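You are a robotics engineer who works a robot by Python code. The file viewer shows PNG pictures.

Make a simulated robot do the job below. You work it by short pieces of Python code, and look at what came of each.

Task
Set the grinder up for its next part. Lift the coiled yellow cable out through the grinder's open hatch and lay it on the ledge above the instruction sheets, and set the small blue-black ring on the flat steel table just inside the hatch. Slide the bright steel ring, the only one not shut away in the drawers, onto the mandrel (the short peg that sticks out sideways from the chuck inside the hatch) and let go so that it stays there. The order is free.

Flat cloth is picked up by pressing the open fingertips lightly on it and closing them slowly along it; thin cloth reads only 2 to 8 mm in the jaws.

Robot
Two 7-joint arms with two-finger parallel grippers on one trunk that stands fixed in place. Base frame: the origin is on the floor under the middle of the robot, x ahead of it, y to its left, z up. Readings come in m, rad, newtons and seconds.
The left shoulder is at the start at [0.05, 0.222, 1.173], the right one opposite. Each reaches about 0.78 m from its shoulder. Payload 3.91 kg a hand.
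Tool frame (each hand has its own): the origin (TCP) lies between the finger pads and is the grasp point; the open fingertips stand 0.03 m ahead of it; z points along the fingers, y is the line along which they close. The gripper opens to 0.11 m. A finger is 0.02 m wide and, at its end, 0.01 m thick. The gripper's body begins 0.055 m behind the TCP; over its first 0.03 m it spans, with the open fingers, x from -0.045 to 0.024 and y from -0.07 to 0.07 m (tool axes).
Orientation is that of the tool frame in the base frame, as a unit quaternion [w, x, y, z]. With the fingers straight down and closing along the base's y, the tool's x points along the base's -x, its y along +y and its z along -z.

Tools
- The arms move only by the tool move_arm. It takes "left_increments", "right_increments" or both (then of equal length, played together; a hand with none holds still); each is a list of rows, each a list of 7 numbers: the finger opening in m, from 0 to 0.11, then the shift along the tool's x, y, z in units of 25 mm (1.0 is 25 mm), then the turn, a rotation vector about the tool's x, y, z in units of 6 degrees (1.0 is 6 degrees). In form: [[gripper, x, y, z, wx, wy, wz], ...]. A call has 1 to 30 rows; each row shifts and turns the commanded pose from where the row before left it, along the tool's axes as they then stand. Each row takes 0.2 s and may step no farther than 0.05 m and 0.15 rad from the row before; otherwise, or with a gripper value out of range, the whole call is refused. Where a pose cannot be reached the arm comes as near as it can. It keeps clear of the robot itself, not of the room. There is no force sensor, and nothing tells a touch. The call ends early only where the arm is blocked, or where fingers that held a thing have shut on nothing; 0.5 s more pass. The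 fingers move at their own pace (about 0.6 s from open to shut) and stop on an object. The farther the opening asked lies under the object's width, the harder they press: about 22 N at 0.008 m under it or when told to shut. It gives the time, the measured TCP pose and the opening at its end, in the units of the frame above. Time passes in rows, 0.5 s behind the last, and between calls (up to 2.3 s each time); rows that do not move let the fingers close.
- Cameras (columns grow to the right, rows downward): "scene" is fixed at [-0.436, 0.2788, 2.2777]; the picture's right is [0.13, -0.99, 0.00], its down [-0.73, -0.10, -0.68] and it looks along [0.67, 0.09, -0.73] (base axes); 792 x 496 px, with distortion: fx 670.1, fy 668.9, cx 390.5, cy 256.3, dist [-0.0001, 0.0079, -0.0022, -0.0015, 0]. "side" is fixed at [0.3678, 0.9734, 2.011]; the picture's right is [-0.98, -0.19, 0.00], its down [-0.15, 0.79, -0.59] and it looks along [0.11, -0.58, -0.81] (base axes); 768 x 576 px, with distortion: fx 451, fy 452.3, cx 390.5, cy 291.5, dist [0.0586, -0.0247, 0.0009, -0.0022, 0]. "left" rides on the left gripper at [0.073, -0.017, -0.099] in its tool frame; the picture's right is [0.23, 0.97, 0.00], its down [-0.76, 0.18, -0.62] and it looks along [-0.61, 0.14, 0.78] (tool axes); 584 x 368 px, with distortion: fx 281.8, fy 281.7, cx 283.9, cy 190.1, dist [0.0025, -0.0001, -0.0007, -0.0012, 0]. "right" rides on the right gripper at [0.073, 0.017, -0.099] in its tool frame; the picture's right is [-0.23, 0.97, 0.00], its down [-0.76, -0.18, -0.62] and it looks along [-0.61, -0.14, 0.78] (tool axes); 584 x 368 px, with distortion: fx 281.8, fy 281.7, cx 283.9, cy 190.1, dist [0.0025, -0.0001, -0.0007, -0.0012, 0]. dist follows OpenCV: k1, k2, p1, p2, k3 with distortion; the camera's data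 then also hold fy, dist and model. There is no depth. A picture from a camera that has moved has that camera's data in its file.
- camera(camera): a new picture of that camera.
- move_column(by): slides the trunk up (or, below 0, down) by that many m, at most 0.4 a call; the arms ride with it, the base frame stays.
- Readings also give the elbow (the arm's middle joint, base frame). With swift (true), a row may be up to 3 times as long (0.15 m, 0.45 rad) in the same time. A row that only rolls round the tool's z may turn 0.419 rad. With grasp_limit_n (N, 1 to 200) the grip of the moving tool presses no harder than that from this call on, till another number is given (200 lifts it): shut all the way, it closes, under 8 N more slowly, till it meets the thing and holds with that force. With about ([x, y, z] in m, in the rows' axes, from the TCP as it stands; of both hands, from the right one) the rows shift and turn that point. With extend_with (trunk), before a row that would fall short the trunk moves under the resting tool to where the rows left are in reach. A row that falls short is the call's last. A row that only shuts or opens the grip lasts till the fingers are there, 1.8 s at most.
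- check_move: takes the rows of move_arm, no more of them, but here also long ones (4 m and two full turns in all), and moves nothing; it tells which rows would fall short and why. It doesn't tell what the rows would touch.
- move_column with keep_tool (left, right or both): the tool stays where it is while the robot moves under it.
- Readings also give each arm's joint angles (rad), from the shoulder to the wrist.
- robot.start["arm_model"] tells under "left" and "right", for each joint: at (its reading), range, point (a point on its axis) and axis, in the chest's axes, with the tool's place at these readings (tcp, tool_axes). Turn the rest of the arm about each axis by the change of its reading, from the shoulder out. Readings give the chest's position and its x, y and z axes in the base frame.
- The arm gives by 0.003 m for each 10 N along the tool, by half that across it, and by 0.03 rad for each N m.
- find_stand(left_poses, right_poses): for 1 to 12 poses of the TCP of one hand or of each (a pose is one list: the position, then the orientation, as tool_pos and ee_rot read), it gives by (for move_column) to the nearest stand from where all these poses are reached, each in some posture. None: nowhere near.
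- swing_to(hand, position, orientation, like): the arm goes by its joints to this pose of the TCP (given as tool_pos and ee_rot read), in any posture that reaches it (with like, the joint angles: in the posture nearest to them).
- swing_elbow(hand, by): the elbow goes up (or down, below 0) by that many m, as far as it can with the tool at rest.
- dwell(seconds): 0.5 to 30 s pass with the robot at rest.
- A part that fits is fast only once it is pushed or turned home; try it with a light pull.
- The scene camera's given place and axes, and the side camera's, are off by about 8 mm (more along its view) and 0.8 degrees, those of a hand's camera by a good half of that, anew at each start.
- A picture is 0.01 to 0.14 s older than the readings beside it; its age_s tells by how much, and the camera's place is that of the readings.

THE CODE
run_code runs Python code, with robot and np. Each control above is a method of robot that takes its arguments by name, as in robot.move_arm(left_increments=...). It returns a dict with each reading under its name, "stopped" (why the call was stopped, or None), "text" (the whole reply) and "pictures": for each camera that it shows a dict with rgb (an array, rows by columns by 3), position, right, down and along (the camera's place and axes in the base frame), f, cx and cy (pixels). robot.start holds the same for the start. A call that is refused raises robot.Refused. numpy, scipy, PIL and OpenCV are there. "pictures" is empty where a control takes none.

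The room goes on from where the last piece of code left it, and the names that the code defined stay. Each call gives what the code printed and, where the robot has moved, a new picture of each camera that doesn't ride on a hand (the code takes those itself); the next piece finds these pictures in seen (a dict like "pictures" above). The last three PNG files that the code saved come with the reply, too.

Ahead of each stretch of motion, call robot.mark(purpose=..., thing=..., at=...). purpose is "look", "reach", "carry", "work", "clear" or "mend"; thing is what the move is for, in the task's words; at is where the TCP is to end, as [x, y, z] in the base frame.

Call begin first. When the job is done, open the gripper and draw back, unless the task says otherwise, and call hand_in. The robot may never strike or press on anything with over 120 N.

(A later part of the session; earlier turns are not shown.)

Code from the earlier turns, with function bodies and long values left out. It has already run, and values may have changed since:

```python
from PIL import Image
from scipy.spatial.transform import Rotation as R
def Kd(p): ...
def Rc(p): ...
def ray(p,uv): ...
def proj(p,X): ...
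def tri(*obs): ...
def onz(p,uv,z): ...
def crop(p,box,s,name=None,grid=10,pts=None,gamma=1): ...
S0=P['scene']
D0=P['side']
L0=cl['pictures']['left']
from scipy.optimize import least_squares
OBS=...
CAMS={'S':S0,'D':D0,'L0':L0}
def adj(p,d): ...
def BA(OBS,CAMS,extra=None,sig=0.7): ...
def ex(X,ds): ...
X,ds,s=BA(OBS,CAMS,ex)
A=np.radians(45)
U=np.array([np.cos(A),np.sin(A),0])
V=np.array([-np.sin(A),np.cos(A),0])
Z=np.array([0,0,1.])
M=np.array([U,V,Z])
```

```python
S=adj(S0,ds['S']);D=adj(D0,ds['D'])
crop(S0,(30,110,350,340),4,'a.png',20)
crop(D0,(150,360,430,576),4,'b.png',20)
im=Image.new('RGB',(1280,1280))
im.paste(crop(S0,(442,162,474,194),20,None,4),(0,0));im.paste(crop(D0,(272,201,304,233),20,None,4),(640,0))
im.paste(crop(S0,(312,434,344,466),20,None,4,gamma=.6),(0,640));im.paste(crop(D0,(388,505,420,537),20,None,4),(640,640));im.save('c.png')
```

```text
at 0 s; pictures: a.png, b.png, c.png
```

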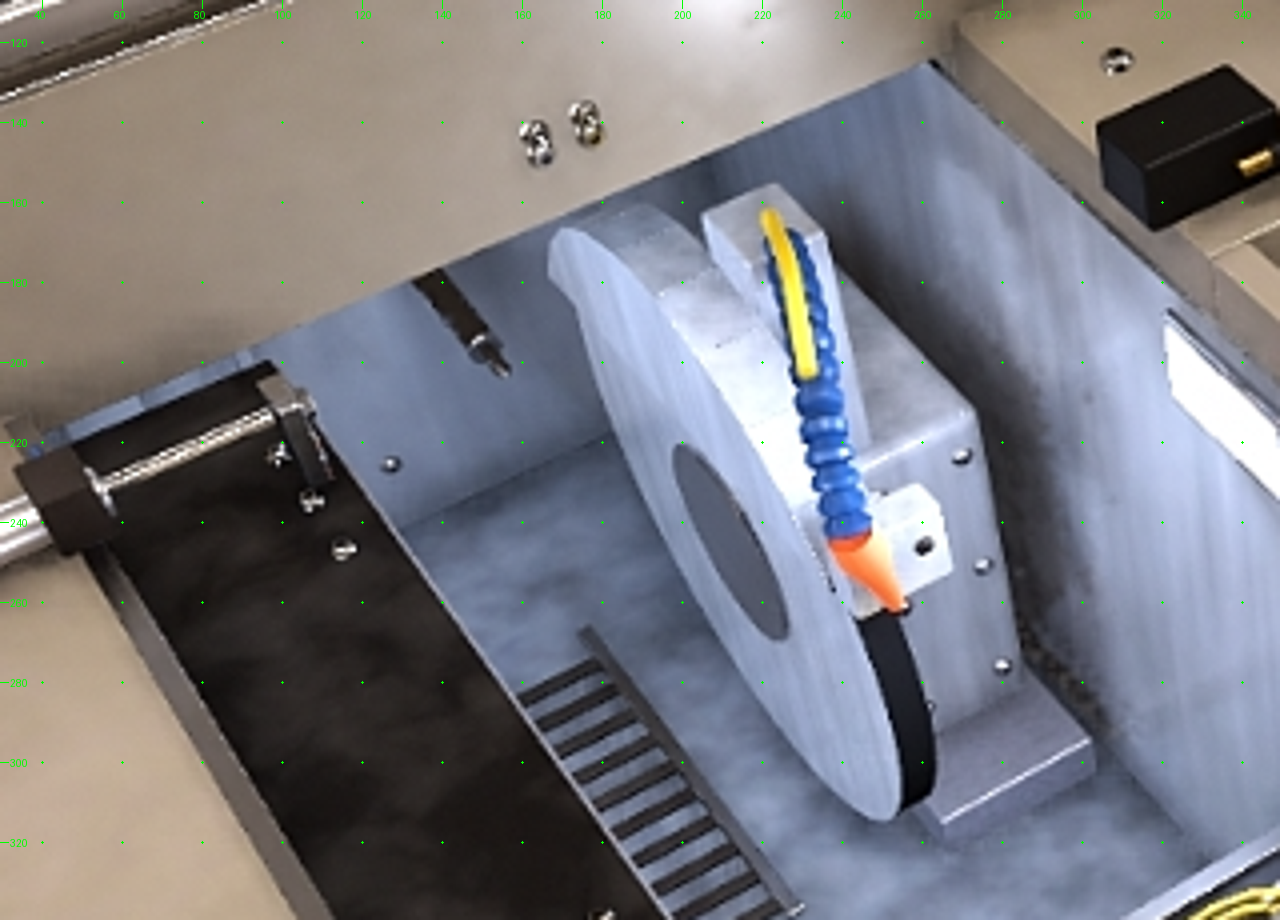

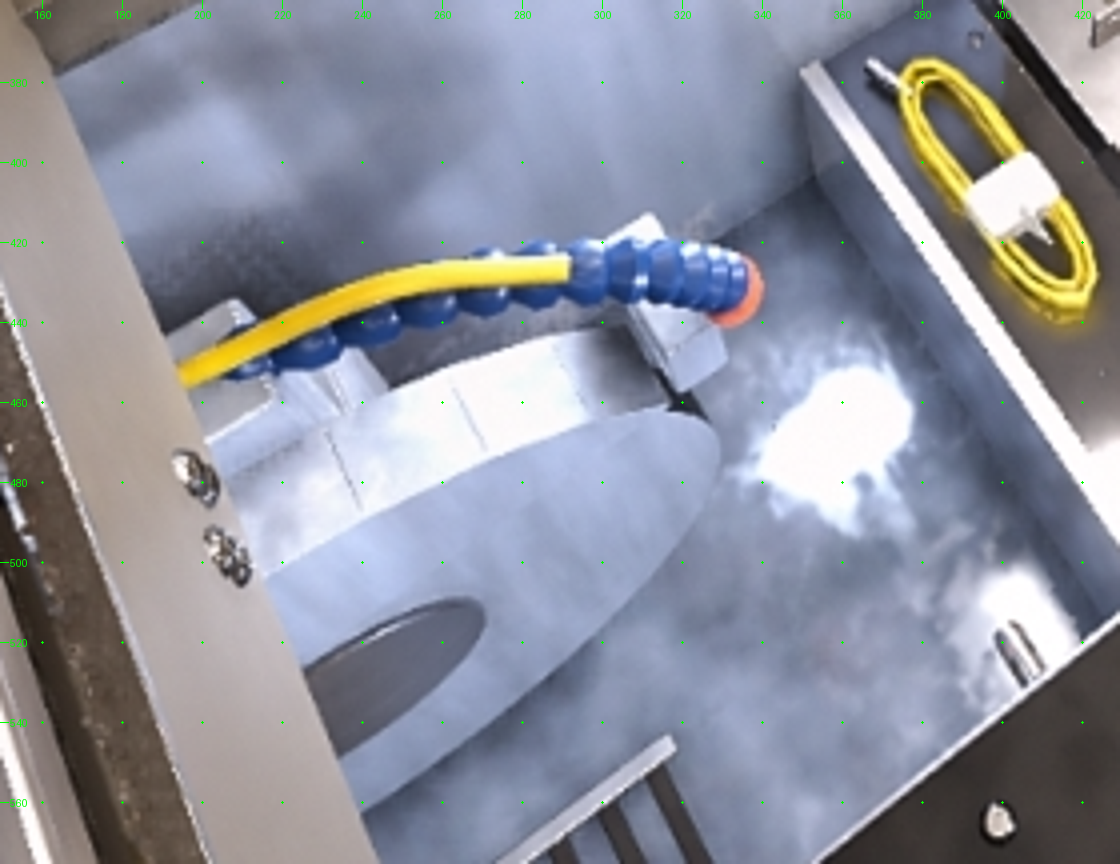

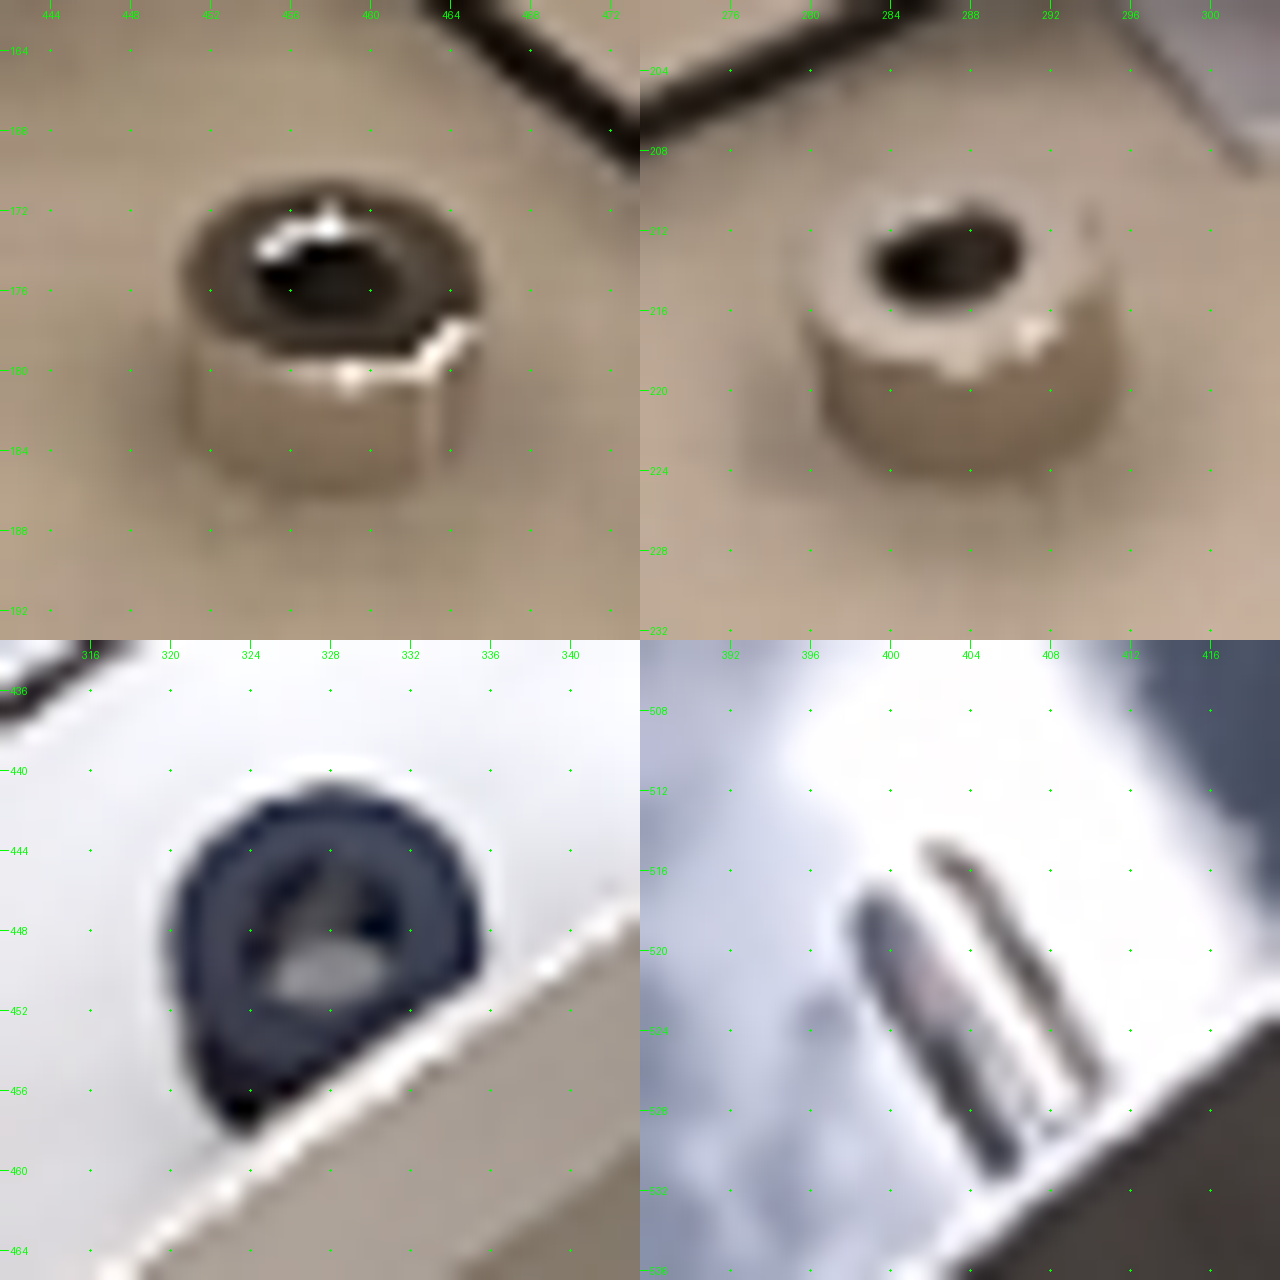

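```python
m=lambda X:M@np.array(X); b=lambda *x:M.T@np.array(x[0] if len(x)==1 else x,float)
for n,a_,b_ in [('orange top',(242,244),(332,433)),('hose',(232,203),(291,427)),('blk',(259,230),(312,412.5)),('blk2',(244,263),(319,458)),('backcorner',(262,124.5),(162,378)),('post',(237,167),(208,434)),('cable end',(290,373),(419,435)),('cable end2',(350,333),(379,375)),('band',(316,346),(391,407)),('lamp',(351,215),(347.5,290))]:
    x,e=tri((S,a_),(D,b_));print(n,m(x),e)
L=adj(L0,ds['L'])
for n,a_,b_ in [('band FR',(532,163),(407,397)),('band BR',(535,187),(391,407)),('band FL',(563,148),(415,409)),('band BL',(566,178),(399,419))]:
    x,e=tri((L,a_),(D,b_));print(n,m(x),e)
print('table',[m(onz(D,uv,.977)) for uv in [(389,355.5),(478,472),(354,375),(421,472),(350,377),(424,489)]])
print('tray',[m(onz(D,uv,.953)) for uv in [(432,367),(503,454),(452,355),(524,438)]],[m(onz(S,uv,.987)) for uv in [(288,484.5),(358,437),(269,458)]])
print('hood',[m(onz(S,uv,.953)) for uv in [(249.5,470),(235,481)]], m(onz(S,(97,199),1.363)))
# fence
for n,a_,b_ in [('fence1',(590,221),(328,166)),('fence2',(611,234),(391,137))]:
    x,e=tri((S,a_),(D,b_));print(n,x,m(x),e)
AM=robot.start['arm_model']['left'];q_at=np.array(AM['at']);PT=np.array(AM['point']);AX=np.array(AM['axis']);AX/=np.linalg.norm(AX,axis=1)[:,None];RG=np.array(AM['range'])
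def rot(a,t):
    K=np.array([[0,-a[2],a[1]],[a[2],0,-a[0]],[-a[1],a[0],0]]);return np.eye(3)+np.sin(t)*K+(1-np.cos(t))*K@K
def fk(q,cz):
    Rm=np.eye(3);t=np.array([0.0002,-0.0016,cz]);pts=[];axs=[]
    for i in range(7):
        pts.append(Rm@PT[i]+t);axs.append(Rm@AX[i])
        Ri=rot(AX[i],q[i]-q_at[i]); t=t+Rm@(PT[i]-Ri@PT[i]);Rm=Rm@Ri
    return Rm@np.array(AM['tcp'])+t,Rm@np.array(AM['tool_axes']).T,np.array(pts),np.array(axs)
q0=np.array(robot.start['left_joint angles']);print(fk(q0,1.1732))
```

```text
orange top [0.881  0.1476 1.2415] [0.001261771848544071, 0.0012617718485442482]
hose [0.9358 0.1278 1.31  ] [0.0007414754900339862, 0.0007414754900340127]
blk [0.8924 0.0981 1.2453] [0.0005975307161990009, 0.0005975307161986892]
blk2 [0.9156 0.1408 1.1467] [0.0008032328010117914, 0.0008032328010115128]
backcorner [ 1.0646 -0.0301  1.368 ] [0.0007506884185679044, 0.0007506884185682715]
post [1.048  0.057  1.2986] [0.0016710615187808572, 0.001671061518781229]
cable end [0.6971 0.1741 0.9901] [0.000297901617527603, 0.00029790161752763243]
cable end2 [0.6951 0.0074 1.0073] [0.0014626385942174132, 0.0014626385942175285]
band [0.7156 0.0893 1.0027] [0.0013125236028494745, 0.0013125236028496449]
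lamp [ 0.7302 -0.0376  1.3333] [0.00044879916623410206, 0.0004487991662339201]
band FR [0.6703 0.0875 1.0011] [0.0011105139763041107, 0.0011105139763042074]
band BR [0.7149 0.0875 1.0009] [0.0002894791269496381, 0.00028947912694958966]
band FL [0.6706 0.1214 0.997 ] [0.0005444798711992166, 0.0005444798711992442]
band BL [0.7167 0.1211 1.0023] [0.0007793646693491467, 0.00077936466934904]
table [array([ 0.6356, -0.0382,  0.977 ]), array([0.6346, 0.3089, 0.977 ]), array([ 0.7392, -0.0425,  0.977 ]), array([0.7383, 0.2386, 0.977 ]), array([ 0.7503, -0.0435,  0.977 ]), array([0.7536, 0.2699, 0.977 ])]
tray [array([0.5546, 0.0421, 0.953 ]), array([0.5537, 0.3085, 0.953 ]), array([0.4893, 0.0441, 0.953 ]), array([0.4876, 0.309 , 0.953 ])] [array([0.4773, 0.3149, 0.987 ]), array([0.4762, 0.1439, 0.987 ]), array([0.5496, 0.3159, 0.987 ])]
hood [array([0.5686, 0.3568, 0.953 ]), array([0.5658, 0.3922, 0.953 ])] [1.0561 0.3572 1.363 ]
fence1 [ 0.7405 -0.0327  1.1884] [ 0.5005 -0.5468  1.1884] [0.0011259744547751386, 0.0011259744547749255]
fence2 [ 0.5605 -0.0306  1.3159] [ 0.3747 -0.418   1.3159] [0.008474770485443652, 0.008474770485443565]
(array([0.3761, 0.2204, 1.1882]), array([[-1.    ,  0.0001,  0.0009],
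       [ 0.0001,  1.    , -0.0002],
       [-0.0009, -0.0002, -1.    ]]), array([[0.0502, 0.1562, 1.1732],
       [0.0502, 0.2206, 1.1732],
       [0.1007, 0.2904, 1.1966],
       [0.2314, 0.4409, 1.2606],
       [0.2874, 0.3783, 1.3034],
       [0.3759, 0.2204, 1.3782],
       [0.376 , 0.2204, 1.3232]]), array([[ 0.    , -1.    ,  0.    ],
       [-0.4198,  0.    ,  0.9076],
       [-0.5664, -0.7814, -0.2619],
       [ 0.5298, -0.1017, -0.842 ],
       [-0.4523,  0.806 , -0.3819],
       [-0.8719, -0.4896, -0.0007],
       [-0.0009,  0.0002,  1.    ]]))
at 0 s; pictures: none, as the robot has not moved
```

```python
p0,R0,pts,axs=fk(q0,1.1732)
tp=lambda l:[p0+R0@np.array(x) for x in l]
extra=tp([[0,0.055,0.03],[0,-0.055,0.03],[0.073,-0.017,-0.099],[0.024,.07,-.055],[0.024,-.07,-.055],[-0.045,.07,-.055],[-0.045,-.07,-.055]])
allp=np.vstack([pts,extra])
crop(S0,(310,240,530,400),6,'a.png',20,proj(S,allp))
crop(D0,(400,110,560,345),5,'b.png',20,proj(D,allp))
def ori(head,tilt,cam='under'):
    h=np.radians(head);t=np.radians(tilt);d=np.array([np.cos(h),np.sin(h),0])
    z=d*np.sin(t)-Z*np.cos(t); x=-d*np.cos(t)-Z*np.sin(t)
    if cam!='under': x=-x
    return np.array([x,np.cross(z,x),z]).T
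def quat(Rm): q=R.from_matrix(Rm).as_quat(); return [q[3],q[0],q[1],q[2]]
def rotm(q): return R.from_quat([q[1],q[2],q[3],q[0]]).as_matrix()
def rows_of(p,Rm,poses):
    rows=[]
    for (p2,R2,g) in poses:
        rows.append([float(g)]+list(Rm.T@(p2-p)/0.025)+list(R.from_matrix(Rm.T@R2).as_rotvec()/np.radians(6)))
        p,Rm=p2,R2
    return [[float(x) for x in r] for r in rows]
ring=np.array([0.737,0.281,1.293])
for th in (40,45,50,55):
    Rg=ori(0,th);pg=ring-0.022*Rg[:,2]
    print(th,robot.find_stand(left_poses=[[float(x) for x in list(pg)+quat(Rg)]])['text'])
Rg=ori(0,50);pg=ring-0.022*Rg[:,2]
r=robot.check_move(left_increments=rows_of(p0,R0,[(pg+[-.12,0,.05],Rg,.06),(pg,Rg,.06)]));print(r)
```

```text
40 by: None
45 by: None
50 by: None
55 by: None
{'stopped': None, 'text': 'every row is in reach', 'every row is in reach': '', 'pictures': {}}
at 0 s; pictures: scene, side, a.png, b.png
```

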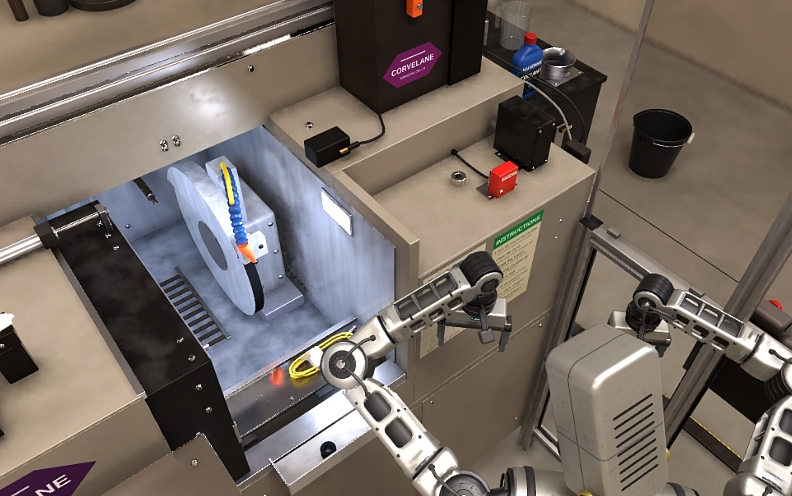

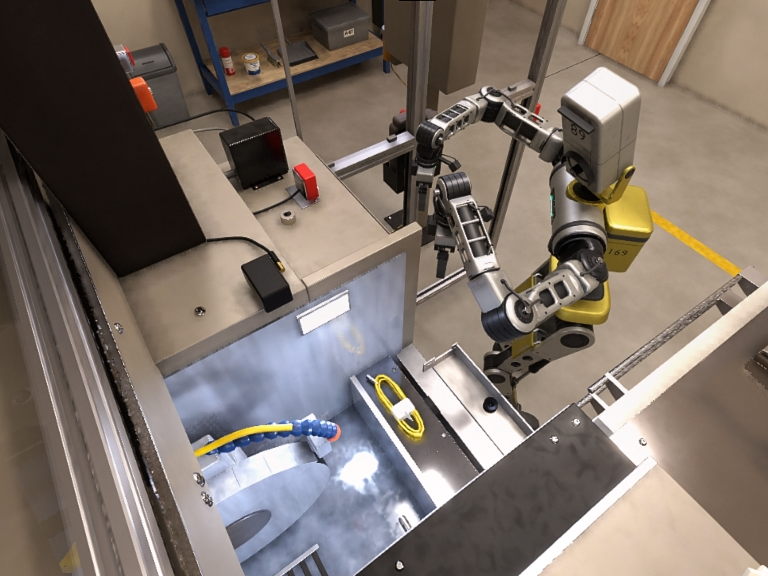

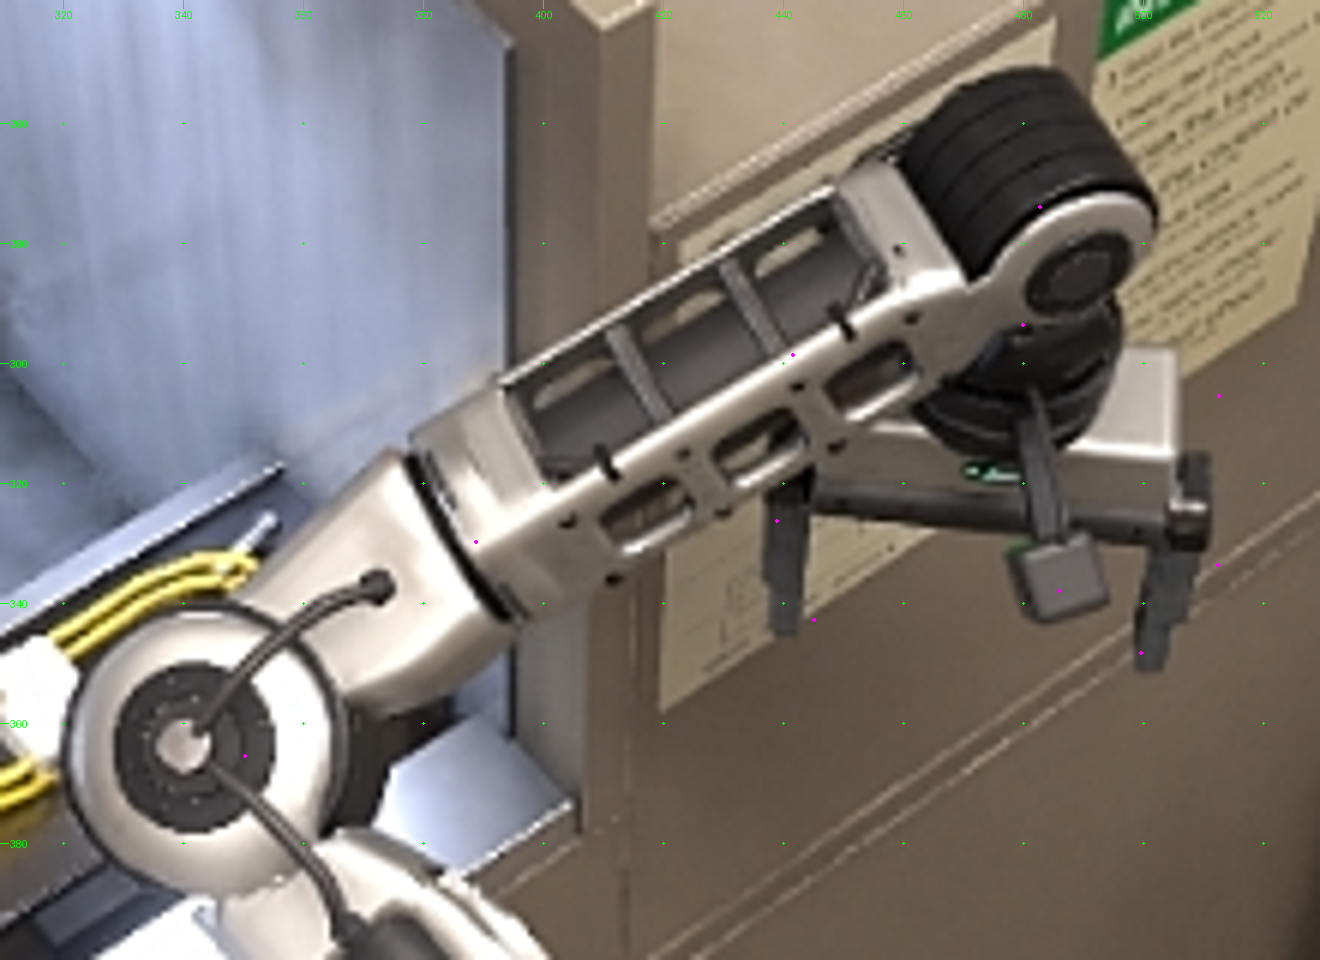

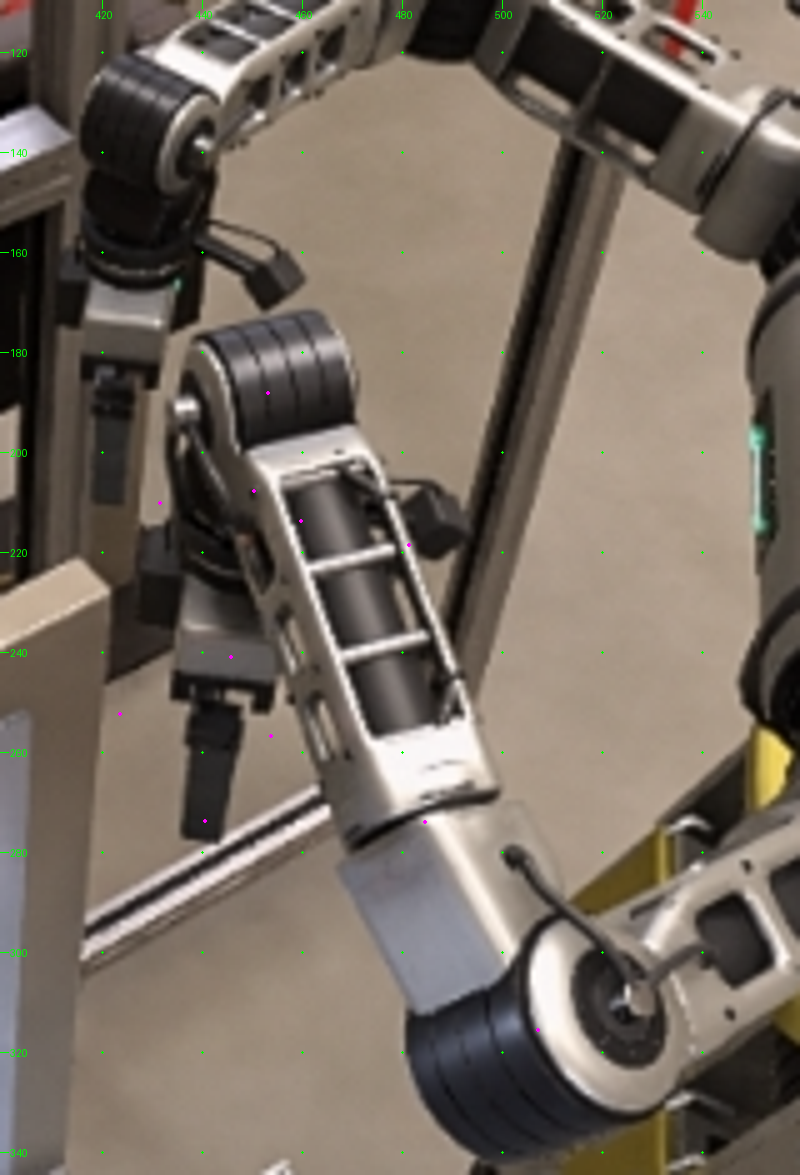

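```python
BOX={'wall':[.552,1.3,-.068,-.036,0,1.39],'ledge':[.553,.81,-.6,-.06,0,1.278],'step':[.803,1.3,-.6,-.04,0,1.39],'sbox':[.835,.885,-.125,-.032,1.39,1.435],
'red':[.622,.655,-.41,-.35,1.27,1.345],'bbox':[.645,.765,-.53,-.47,1.27,1.404],'hood':[.564,1.3,.355,1.2,0,1.366],'door':[.46,1.3,.385,1.2,.9,1.40],
'table':[.634,.753,-.04,.36,0,.978],'rail':[.738,.753,-.04,.36,0,.983],'sill':[.553,.64,-.05,.4,0,.953],'trayfloor':[.475,.56,.038,.316,.93,.952],'trayfront':[.474,.482,.038,.316,.93,.988],
'trayR':[.474,.585,.035,.044,.93,.996],'trayL':[.474,.585,.311,.319,.93,.996],'wheel':[.885,1.3,.0,.175,.8,1.25],'nozzle':[.86,.95,.085,.165,1.15,1.325],'chuck':[.76,.91,.335,.5,.98,1.13],'back':[1.06,1.4,-.6,1,1.36,2],'tower':[.93,1.2,-.5,-.21,1.39,2]}
BN=list(BOX);BA_=np.array([BOX[k] for k in BN])
def sd(Pb):
    Pm=Pb@M.T; lo=BA_[:,0::2];hi=BA_[:,1::2]
    d=np.maximum(lo[None]-Pm[:,None],Pm[:,None]-hi[None]); return np.linalg.norm(np.maximum(d,0),axis=2)+np.minimum(d.max(2),0)
def handpts(g):
    l=[]
    for s_ in(1,-1):
        for x in(-.01,.01):
            for z in(.03,.01): l+=[(x,s_*g/2,z,0,'fing'),(x,s_*(g/2+.01),z,0,'fing')]
            for z in(-.01,-.03,-.055): l+=[(x,s_*(g/2+.017),z,0,'fing')]
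    for y in np.linspace(-.07,.07,8):
        for z in(-.055,-.085,-.11):
            for x in(-.045,-.01,.024): l.append((x,y,z,0,'body'))
    l+=[(.082,-.019,-.11,.02,'cam'),(0,0,-.13,.038,'wr'),(0,0,-.16,.038,'wr'),(0,0,-.19,.04,'wr')]
    return l
def clear(q,cz,g):
    p,Rm,pts,axs=fk(q,cz);l=handpts(g)
    Pn=[p+Rm@np.array(a[:3]) for a in l];r=[a[3] for a in l];n=[a[4] for a in l]
    for t in np.linspace(0,.27,19): Pn.append(pts[5]+axs[4]*t);r.append(.038);n.append('fore')
    Pn.append(pts[3]);r.append(.06);n.append('elbow')
    d=sd(np.array(Pn))-np.array(r)[:,None];out={}
    for nm in dict.fromkeys(n):
        dd=d[[i for i,a in enumerate(n) if a==nm]].min(0);out[nm]=(round(float(dd.min()),3),BN[dd.argmin()])
    return out
def swivel(q,cz):
    p,Rm,pts,axs=fk(q,cz);d=pts[5]-pts[1];d/=np.linalg.norm(d);l=np.cross(Z,d);l/=np.linalg.norm(l);u=np.cross(d,l)
    e=np.cross(axs[3],d); e*=np.sign(e@(pts[4]-pts[5]))
    return np.degrees(np.arctan2(e@u,e@l))
def ik(q,cz,p,Rm,sw=None,it=60):
    q=q.copy()
    for _ in range(it):
        p1,R1,pts,axs=fk(q,cz);e=np.r_[p-p1,.3*R.from_matrix(Rm@R1.T).as_rotvec()]
        J=np.vstack([np.cross(axs,p1-pts).T,.3*axs.T])
        if sw is not None:
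            s0=swivel(q,cz);js=np.array([(swivel(q+1e-4*np.eye(7)[i],cz)-s0)/1e-4 if i<4 else 0 for i in range(7)])
            J=np.vstack([J,js*.002]);e=np.r_[e,(sw-s0)*.002]
        if np.linalg.norm(e)<1e-5:break
        dq=J.T@np.linalg.solve(J@J.T+1e-4*np.eye(len(e)),e);dq*=min(1,.3/np.abs(dq).max())
        q=np.clip(q+dq,RG[:,0],RG[:,1])
    return q,np.linalg.norm(e)
from scipy.spatial.transform import Slerp
def lin(pa,Ra,pb,Rb,n):
    sl=Slerp([0,1],R.from_matrix([Ra,Rb]));return [(pa+(pb-pa)*t,sl(t).as_matrix()) for t in np.linspace(0,1,n+1)[1:]]
cz=1.238
for hd,th in[(0,50),(5,50),(5,45)]:
    Rg=ori(hd,th);pg=ring-0.022*Rg[:,2]
    way=lin(p0+[0,0,.065],R0,np.array([.52,.2,1.40]),ori(0,35),6)+lin(np.array([.52,.2,1.40]),ori(0,35),pg+[-.07,-.02,.06],Rg,5)+lin(pg+[-.07,-.02,.06],Rg,pg,Rg,3)
    q=q0
    print(hd,th)
    for i,(p,Rm) in enumerate(way):
        q,e=ik(q,cz,p,Rm)
        if i%2: print(p,q.round(2),round(e,4),round(swivel(q,cz)),clear(q,cz,.06))
    for sw in(0,-30,-50,-70):
        q,e=ik(q,cz,pg,Rg,sw);print(sw,q.round(2),round(e,4),fk(q,cz)[2][3],clear(q,cz,.06)['fore'])
```

```text
0 50
[0.4241 0.2136 1.3021] [ 2.07  0.8  -1.38  1.69  1.84 -1.94  0.96] 0.0 -7 {'fing': (0.063, 'ledge'), 'body': (0.06, 'wall'), 'cam': (0.168, 'wall'), 'wr': (0.103, 'wall'), 'fore': (0.071, 'wall'), 'elbow': (0.122, 'wall')}
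[0.472  0.2068 1.3511] [ 2.13  0.71 -1.37  1.53  1.68 -1.87  0.85] 0.0 -7 {'fing': (0.058, 'ledge'), 'body': (0.066, 'wall'), 'cam': (0.159, 'wall'), 'wr': (0.121, 'wall'), 'fore': (0.076, 'wall'), 'elbow': (0.109, 'wall')}
[0.52 0.2  1.4 ] [ 2.17  0.61 -1.37  1.36  1.52 -1.76  0.74] 0.0 -7 {'fing': (0.092, 'ledge'), 'body': (0.089, 'wall'), 'cam': (0.157, 'wall'), 'wr': (0.146, 'wall'), 'fore': (0.082, 'wall'), 'elbow': (0.098, 'wall')}
[0.5721 0.2244 1.3869] [ 2.1   0.63 -1.4   1.28  1.41 -1.59  0.64] 0.0 -8 {'fing': (0.08, 'ledge'), 'body': (0.089, 'wall'), 'cam': (0.119, 'wall'), 'wr': (0.121, 'wall'), 'fore': (0.055, 'wall'), 'elbow': (0.091, 'wall')}
[0.6241 0.2488 1.3737] [ 2.03  0.62 -1.42  1.17  1.33 -1.41  0.54] 0.0 -9 {'fing': (0.041, 'red'), 'body': (0.089, 'wall'), 'cam': (0.1, 'ledge'), 'wr': (0.111, 'wall'), 'fore': (0.025, 'wall'), 'elbow': (0.081, 'wall')}
[0.6735 0.2677 1.3471] [ 1.95  0.58 -1.43  1.    1.29 -1.25  0.44] 0.0 -9 {'fing': (0.014, 'red'), 'body': (0.067, 'red'), 'cam': (0.057, 'ledge'), 'wr': (0.101, 'wall'), 'fore': (-0.006, 'wall'), 'elbow': (0.065, 'wall')}
[0.7201 0.281  1.3071] [ 1.87  0.46 -1.43  0.73  1.31 -1.11  0.29] 0.0 -10 {'fing': (0.002, 'ledge'), 'body': (0.016, 'red'), 'cam': (0.017, 'ledge'), 'wr': (0.075, 'ledge'), 'fore': (-0.016, 'wall'), 'elbow': (0.047, 'wall')}
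0 [ 1.94  0.47 -1.61  0.73  1.46 -1.05  0.3 ] 0.0 [0.3073 0.3365 1.3354] (-0.016, 'wall')
-30 [ 1.74  0.42 -1.04  0.73  1.   -1.23  0.23] 0.0 [0.3231 0.3268 1.2951] (-0.013, 'wall')
-50 [ 1.64  0.34 -0.67  0.73  0.7  -1.32  0.15] 0.0 [0.333  0.3087 1.2737] (-0.001, 'wall')
-70 [ 1.58  0.23 -0.33  0.73  0.39 -1.39  0.04] 0.0 [0.341  0.2837 1.2597] (0.017, 'wall')
5 50
[0.4241 0.2136 1.3021] [ 2.07  0.8  -1.38  1.69  1.84 -1.94  0.96] 0.0 -7 {'fing': (0.063, 'ledge'), 'body': (0.06, 'wall'), 'cam': (0.168, 'wall'), 'wr': (0.103, 'wall'), 'fore': (0.071, 'wall'), 'elbow': (0.122, 'wall')}
[0.472  0.2068 1.3511] [ 2.13  0.71 -1.37  1.53  1.68 -1.87  0.85] 0.0 -7 {'fing': (0.058, 'ledge'), 'body': (0.066, 'wall'), 'cam': (0.159, 'wall'), 'wr': (0.121, 'wall'), 'fore': (0.076, 'wall'), 'elbow': (0.109, 'wall')}
[0.52 0.2  1.4 ] [ 2.17  0.61 -1.37  1.36  1.52 -1.76  0.74] 0.0 -7 {'fing': (0.092, 'ledge'), 'body': (0.089, 'wall'), 'cam': (0.157, 'wall'), 'wr': (0.146, 'wall'), 'fore': (0.082, 'wall'), 'elbow': (0.098, 'wall')}
[0.5721 0.2238 1.3869] [ 2.11  0.62 -1.41  1.28  1.4  -1.6   0.67] 0.0 -7 {'fing': (0.08, 'ledge'), 'body': (0.089, 'wall'), 'cam': (0.125, 'wall'), 'wr': (0.124, 'wall'), 'fore': (0.056, 'wall'), 'elbow': (0.09, 'wall')}
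[0.6242 0.2476 1.3737] [ 2.05  0.61 -1.44  1.17  1.29 -1.43  0.62] 0.0 -7 {'fing': (0.039, 'red'), 'body': (0.092, 'wall'), 'cam': (0.102, 'ledge'), 'wr': (0.116, 'wall'), 'fore': (0.03, 'wall'), 'elbow': (0.079, 'wall')}
[0.6735 0.2662 1.3471] [ 1.97  0.55 -1.46  1.01  1.24 -1.27  0.55] 0.0 -7 {'fing': (0.014, 'red'), 'body': (0.063, 'red'), 'cam': (0.057, 'ledge'), 'wr': (0.109, 'wall'), 'fore': (0.002, 'wall'), 'elbow': (0.063, 'wall')}
[0.7202 0.2795 1.3071] [ 1.88  0.44 -1.46  0.74  1.25 -1.13  0.41] 0.0 -7 {'fing': (0.002, 'ledge'), 'body': (0.009, 'red'), 'cam': (0.017, 'ledge'), 'wr': (0.074, 'red'), 'fore': (-0.008, 'wall'), 'elbow': (0.048, 'wall')}
0 [ 1.93  0.45 -1.6   0.74  1.36 -1.09  0.43] 0.0 [0.3098 0.3307 1.3354] (-0.008, 'wall')
-30 [ 1.74  0.4  -1.03  0.74  0.91 -1.26  0.34] 0.0 [0.3256 0.3205 1.2945] (-0.004, 'wall')
-50 [ 1.64  0.32 -0.67  0.74  0.61 -1.35  0.24] 0.0 [0.3351 0.3018 1.2728] (0.008, 'wall')
-70 [ 1.58  0.21 -0.33  0.74  0.31 -1.4   0.13] 0.0 [0.3426 0.2763 1.2586] (0.022, 'ledge')
5 45
[0.4241 0.2136 1.3021] [ 2.07  0.8  -1.38  1.69  1.84 -1.94  0.96] 0.0 -7 {'fing': (0.063, 'ledge'), 'body': (0.06, 'wall'), 'cam': (0.168, 'wall'), 'wr': (0.103, 'wall'), 'fore': (0.071, 'wall'), 'elbow': (0.122, 'wall')}
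[0.472  0.2068 1.3511] [ 2.13  0.71 -1.37  1.53  1.68 -1.87  0.85] 0.0 -7 {'fing': (0.058, 'ledge'), 'body': (0.066, 'wall'), 'cam': (0.159, 'wall'), 'wr': (0.121, 'wall'), 'fore': (0.076, 'wall'), 'elbow': (0.109, 'wall')}
[0.52 0.2  1.4 ] [ 2.17  0.61 -1.37  1.36  1.52 -1.76  0.74] 0.0 -7 {'fing': (0.092, 'ledge'), 'body': (0.089, 'wall'), 'cam': (0.157, 'wall'), 'wr': (0.146, 'wall'), 'fore': (0.082, 'wall'), 'elbow': (0.098, 'wall')}
[0.5726 0.2239 1.3874] [ 2.11  0.6  -1.41  1.24  1.42 -1.63  0.65] 0.0 -7 {'fing': (0.08, 'ledge'), 'body': (0.092, 'wall'), 'cam': (0.125, 'wall'), 'wr': (0.127, 'wall'), 'fore': (0.057, 'wall'), 'elbow': (0.087, 'wall')}
[0.6252 0.2477 1.3748] [ 2.06  0.56 -1.44  1.07  1.34 -1.48  0.56] 0.0 -8 {'fing': (0.039, 'red'), 'body': (0.098, 'wall'), 'cam': (0.111, 'ledge'), 'wr': (0.124, 'wall'), 'fore': (0.032, 'wall'), 'elbow': (0.074, 'wall')}
[0.6748 0.2663 1.3486] [ 1.99  0.48 -1.45  0.85  1.3  -1.34  0.46] 0.0 -8 {'fing': (0.014, 'red'), 'body': (0.062, 'red'), 'cam': (0.07, 'ledge'), 'wr': (0.118, 'red'), 'fore': (0.008, 'wall'), 'elbow': (0.059, 'wall')}
[0.7215 0.2796 1.3086] [ 1.9   0.33 -1.45  0.5   1.32 -1.2   0.27] 0.0 -8 {'fing': (0.002, 'ledge'), 'body': (0.01, 'red'), 'cam': (0.03, 'ledge'), 'wr': (0.073, 'red'), 'fore': (0.008, 'wall'), 'elbow': (0.056, 'wall')}
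0 [ 1.94  0.33 -1.6   0.5   1.46 -1.16  0.28] 0.0 [0.3188 0.2981 1.3422] (0.008, 'wall')
-30 [ 1.81  0.3  -1.06  0.5   0.97 -1.29  0.23] 0.0 [0.3289 0.2918 1.3172] (0.011, 'wall')
-50 [ 1.75  0.24 -0.7   0.5   0.65 -1.35  0.17] 0.0 [0.335  0.2803 1.3038] (0.02, 'wall')
-70 [ 1.7   0.17 -0.35  0.5   0.32 -1.39  0.09] 0.0 [0.3397 0.2646 1.2951] (0.034, 'wall')
at 0 s; pictures: none, as the robot has not moved
```

```python
def minclear(qs,cz,g):
    out={}
    for q in qs:
        for k,v in clear(q,cz,g).items():
            if k not in out or v[0]<out[k][0]: out[k]=v
    return out
Rg=ori(2,48);pg=ring-0.022*Rg[:,2]
qg,e=ik(q,cz,pg,Rg,-75);print(qg,e,clear(qg,cz,.06))
for pe,th in [([.50,.25,1.42],55),([.55,.26,1.42],50),([.58,.265,1.42],48),([.6,.27,1.41],48),([.58,.265,1.44],48)]:
    qe,e=ik(qg,cz,np.array(pe),ori(2,th),-75)
    qs=[q0+(qe-q0)*t for t in np.linspace(0,1,30)]
    print(pe,qe.round(2),round(e,4),minclear(qs,cz,.11))
    print(np.array([fk(q_,cz)[0] for q_ in qs[::5]]).round(3).tolist())
```

```text
[ 1.6138  0.1853 -0.2533  0.6551  0.2857 -1.4073  0.0317] 3.7721794068215357e-06 {'fing': (0.002, 'ledge'), 'body': (0.013, 'red'), 'cam': (0.022, 'ledge'), 'wr': (0.078, 'red'), 'fore': (0.027, 'ledge'), 'elbow': (0.058, 'wall')}
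[0.5, 0.25, 1.42] [ 1.54  0.28 -0.17  1.72  0.38 -2.01  0.26] 0.0801 {'fing': (0.05, 'ledge'), 'body': (0.055, 'wall'), 'cam': (0.117, 'wall'), 'wr': (0.099, 'wall'), 'fore': (0.043, 'wall'), 'elbow': (0.036, 'wall')}
[[0.376, 0.22, 1.253], [0.417, 0.197, 1.29], [0.449, 0.177, 1.336], [0.471, 0.167, 1.386], [0.488, 0.176, 1.429], [0.503, 0.205, 1.456]]
[0.55, 0.26, 1.42] [ 1.59  0.26 -0.2   1.43  0.36 -2.01  0.19] 0.0334 {'fing': (0.04, 'ledge'), 'body': (0.055, 'wall'), 'cam': (0.095, 'wall'), 'wr': (0.099, 'wall'), 'fore': (0.042, 'wall'), 'elbow': (0.038, 'wall')}
[[0.376, 0.22, 1.253], [0.425, 0.203, 1.296], [0.464, 0.19, 1.347], [0.494, 0.188, 1.395], [0.518, 0.202, 1.43], [0.542, 0.229, 1.444]]
[0.58, 0.265, 1.42] [ 1.64  0.25 -0.22  1.25  0.34 -2.01  0.15] 0.0008 {'fing': (0.036, 'ledge'), 'body': (0.055, 'wall'), 'cam': (0.09, 'wall'), 'wr': (0.099, 'wall'), 'fore': (0.039, 'wall'), 'elbow': (0.041, 'wall')}
[[0.376, 0.22, 1.253], [0.43, 0.206, 1.301], [0.473, 0.197, 1.354], [0.506, 0.201, 1.402], [0.534, 0.217, 1.432], [0.56, 0.243, 1.437]]
[0.6, 0.27, 1.41] [ 1.64  0.25 -0.23  1.18  0.33 -1.94  0.13] 0.0 {'fing': (0.034, 'ledge'), 'body': (0.055, 'wall'), 'cam': (0.085, 'wall'), 'wr': (0.099, 'wall'), 'fore': (0.032, 'wall'), 'elbow': (0.04, 'wall')}
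[[0.376, 0.22, 1.253], [0.434, 0.206, 1.302], [0.48, 0.198, 1.355], [0.516, 0.203, 1.402], [0.548, 0.221, 1.43], [0.578, 0.248, 1.431]]
[0.58, 0.265, 1.44] [ 1.72  0.24 -0.24  1.17  0.34 -2.    0.14] 0.0 {'fing': (0.037, 'ledge'), 'body': (0.055, 'wall'), 'cam': (0.099, 'wall'), 'wr': (0.099, 'wall'), 'fore': (0.044, 'wall'), 'elbow': (0.044, 'wall')}
[[0.376, 0.22, 1.253], [0.432, 0.207, 1.306], [0.475, 0.2, 1.365], [0.507, 0.205, 1.416], [0.534, 0.222, 1.449], [0.56, 0.246, 1.456]]
at 0 s; pictures: none, as the robot has not moved
```

```python
from scipy.interpolate import CubicSpline, PchipInterpolator
ST={}
def upd(r,show=True):
    ST.update(p=np.array(r['left_tool_pos']),R=rotm(r['left_ee_rot']),g=r['left_grip_width'],q=np.array(r['left_joint angles']),cz=r['chest position'][2],r=r)
    if show: print('t',r['time_s'],'stop',r['stopped'],'p',ST['p'],'m',m(ST['p']),'g',ST['g'],'q',ST['q'],'cz',ST['cz'],'sw',round(swivel(ST['q'],ST['cz'])),'\n ',clear(ST['q'],ST['cz'],ST['g']))
    return r
upd(robot.start)
GC=[0.11]
def path(way,g=None,v=0.04,w=0.12,start=None):
    p,Rm=start if start else (ST['p'],ST['R'])
    Ps=np.array([p]+[a[0] for a in way]);Rs=[Rm]+[a[1] for a in way]
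    rv=np.array([R.from_matrix(Rm.T@x).as_rotvec() for x in Rs])
    c=np.r_[0,np.cumsum([max(np.linalg.norm(Ps[i+1]-Ps[i])/v,R.from_matrix(Rs[i].T@Rs[i+1]).magnitude()/w,1e-3) for i in range(len(way))])]
    sp=PchipInterpolator(c,np.c_[Ps@M.T,rv]); n=max(1,int(np.ceil(c[-1]*1.2)))
    g0=GC[0];g1=g0 if g is None else g
    while True:
        t=np.linspace(0,1,n+1)[1:]; s_=t-0.3*np.sin(2*np.pi*t)/(2*np.pi)
        Y=sp(s_*c[-1]); poses=[(M.T@y[:3],Rm@R.from_rotvec(y[3:]).as_matrix(),g1) for y in Y]
        rows=np.array(rows_of(p,Rm,poses))
        if np.linalg.norm(rows[:,1:4],axis=1).max()*.025<.049 and np.linalg.norm(rows[:,4:],axis=1).max()*np.radians(6)<.147: return poses,rows.tolist()
        n+=1
def sim(poses,q=None,cz=None,verbose=False):
    q=ST['q'] if q is None else q;cz=cz or ST['cz'];qs=[];em=0
    for p,Rm,g in poses:
        q,e=ik(q,cz,p,Rm);qs.append(q);em=max(em,e)
        if verbose: print(m(p).round(3),q.round(2),round(swivel(q,cz)),round(e,4),min((v,k) for k,v in clear(q,cz,g).items()))
    print('n',len(poses),'err',round(em,4),'q',q.round(2),'sw',round(swivel(q,cz)),minclear(qs,cz,poses[-1][2]));return q
def go(way,g=None,v=0.04,w=0.12,**kw):
    poses,rows=path(way,g,v,w)
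    for i in range(0,len(rows),30):
        r=robot.move_arm(left_increments=rows[i:i+30],**kw)
        if r['stopped']: break
    GC[0]=rows[-1][0];upd(r)
    print('  err mm',((ST['p']-way[-1][0])*1000).round(1),'deg',np.degrees(R.from_matrix(way[-1][1].T@ST['R']).as_rotvec()).round(2));return r
SH={}
def shot(name,file='a.png',s=2):
    r=robot.camera(camera='left');p=dict(r['pictures']['left']);p['st']={k:ST[k] for k in('p','R','q','cz','g')};SH[name]=p
    if file: crop(p,(0,0,584,368),s,file,40)
    return p
robot.mark(purpose='reach',thing='bright steel ring',at=[0.72,0.28,1.308])
upd(robot.move_column(by=0.064))
r=go([(np.array([.41,.218,1.33]),ori(0,14)),(np.array([.50,.225,1.40]),ori(0,34))],g=0.062)
print(r['text'],list(r['pictures']))
shot('L1')
```

```text
t 0.0 stop None p [0.3765 0.2206 1.1885] m [ 0.4222 -0.1102  1.1885] g 0.11 q [ 2.004  0.897 -1.407  1.848  1.995 -1.962  1.059] cz 1.1732 sw -6 
  {'fing': (0.072, 'wall'), 'body': (0.05, 'ledge'), 'cam': (0.182, 'wall'), 'wr': (0.097, 'wall'), 'fore': (0.068, 'wall'), 'elbow': (0.139, 'wall')}
t 1.3 stop None p [0.3766 0.2235 1.2499] m [ 0.4243 -0.1083  1.2499] g 0.11 q [ 1.997  0.901 -1.407  1.852  1.991 -1.96   1.059] cz 1.2391 sw -6 
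  {'fing': (0.072, 'wall'), 'body': (0.054, 'wall'), 'cam': (0.181, 'wall'), 'wr': (0.098, 'wall'), 'fore': (0.067, 'wall'), 'elbow': (0.14, 'wall')}
t 3.2 stop None p [0.4996 0.2225 1.4043] m [ 0.5106 -0.1959  1.4043] g 0.0623 q [ 2.354  0.695 -1.611  1.415  1.698 -1.67   0.723] cz 1.2371 sw 2 
  {'fing': (0.088, 'wall'), 'body': (0.069, 'wall'), 'cam': (0.146, 'wall'), 'wr': (0.134, 'wall'), 'fore': (0.112, 'wall'), 'elbow': (0.137, 'wall')}
  err mm [-0.4 -2.5  4.3] deg [ 0.03 -0.19  0.11]
time_s: 3.2
left_tool_pos: [0.4996, 0.2225, 1.4043]
left_ee_rot: [0.294, 0.001, 0.956, 0.0]
left_grip_width: 0.0623
left_joint angles: [2.354, 0.695, -1.611, 1.415, 1.698, -1.67, 0.723]
left_elbow: [0.2208, 0.3954, 1.4046]
right_tool_pos: [0.4635, -0.117, 1.139]
right_ee_rot: [0.0, 0.0, 1.0, 0.0]
right_grip_width: 0.1098
right_joint angles: [1.773, 0.541, -1.546, 1.6, -1.393, 1.693, -2.068]
right_elbow: [0.3097, -0.3559, 1.292]
left joints allow a turn about the tool's z of: [3.665, -2.269]
trunk travel left (down, up): [-0.479, 0.003]
chest position: [-0.0001, 0.0003, 1.2371]
chest axes: [[1.0, 0.0, 0.0], [0.0, 1.0, 0.0], [0.0, 0.0, 1.0]] []
at 3 s; pictures: scene, side, a.png
```

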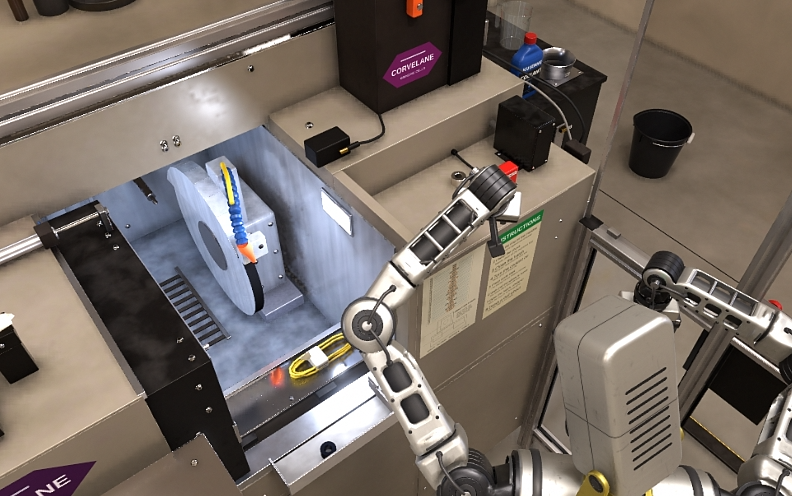

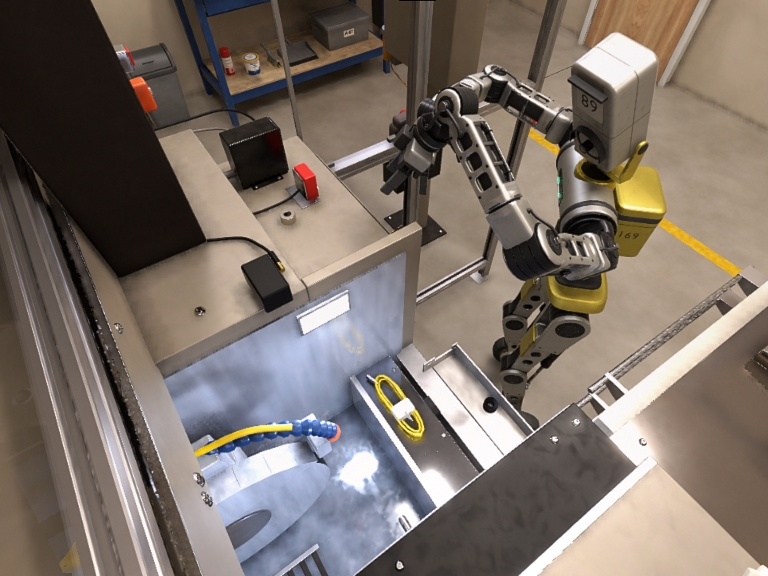

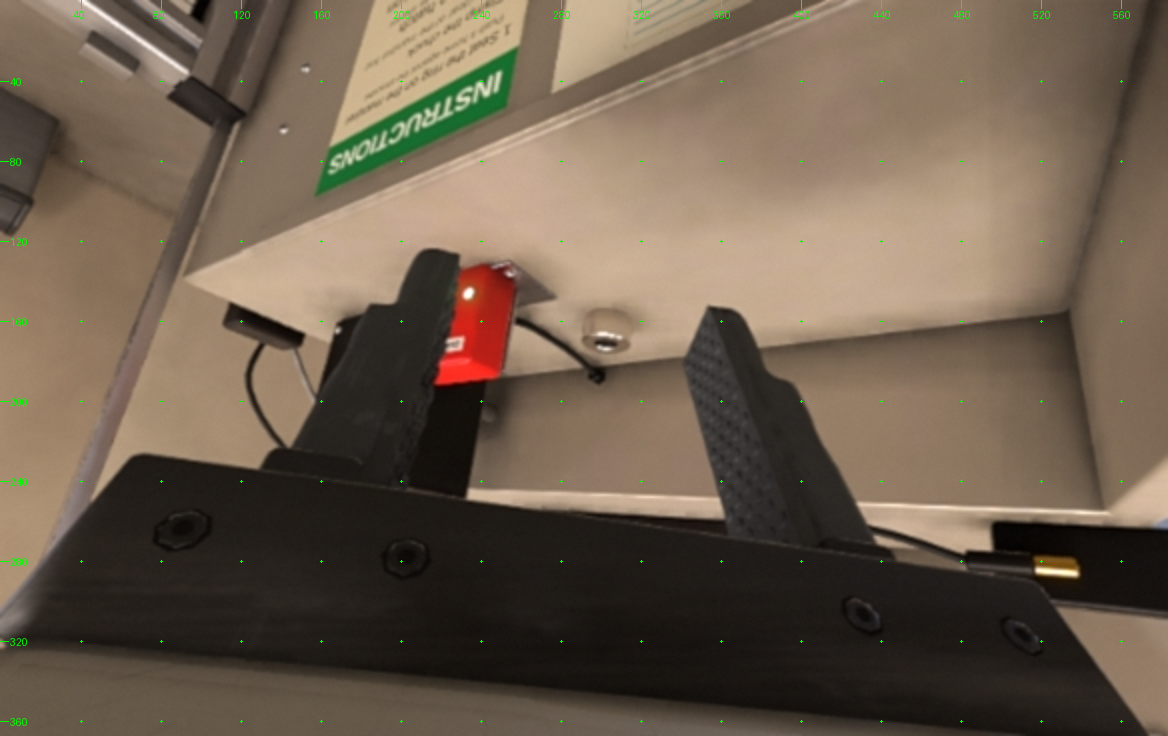

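```python
print(proj(adj(SH['L1'],ds['L']),X['steel']))
S1=seen['scene'];D1=seen['side']
pe=np.array([.62,.258,1.392]);Re=ori(2,48)
qe,e=ik(qg,ST['cz'],pe,Re,-75)
qs=[ST['q']+(qe-ST['q'])*t for t in np.linspace(0,1,20)]
mc=minclear(qs,ST['cz'],.062);print(qe,e,mc)
print([clear(ik(qe,ST['cz'],pe,Re,s_)[0],ST['cz'],.062)['fore'] for s_ in(-60,-45,-30,-15,0)])
print(np.array([fk(q_,ST['cz'])[0] for q_ in qs[::4]]).round(3).tolist())
if min(v[0] for v in mc.values())>0.02 and e<1e-3:
    upd(robot.swing_to(hand='left',position=pe.tolist(),orientation=[float(x) for x in quat(Re)],like=qe.tolist()))
    shot('L2')
```

```text
[302.1122 171.9965]
[ 1.6055  0.2139 -0.2255  1.1439  0.297  -1.8724  0.1319] 3.6073343859150483e-06 {'fing': (0.057, 'red'), 'body': (0.069, 'wall'), 'cam': (0.098, 'wall'), 'wr': (0.113, 'wall'), 'fore': (0.038, 'wall'), 'elbow': (0.047, 'wall')}
[(0.022, 'wall'), (0.015, 'wall'), (0.016, 'wall'), (0.027, 'wall'), (0.047, 'wall')]
[[0.5, 0.221, 1.404], [0.525, 0.196, 1.439], [0.547, 0.186, 1.465], [0.572, 0.198, 1.469], [0.6, 0.229, 1.44]]
t 4.5 stop None p [0.6203 0.2576 1.392 ] m [ 0.6208 -0.2565  1.392 ] g 0.0623 q [ 2.035  0.609 -1.349  1.141  1.271 -1.461  0.545] cz 1.2376 sw -13 
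  {'fing': (0.056, 'red'), 'body': (0.092, 'wall'), 'cam': (0.101, 'wall'), 'wr': (0.115, 'wall'), 'fore': (0.031, 'wall'), 'elbow': (0.08, 'wall')}
at 4 s; pictures: scene, side, a.png
```

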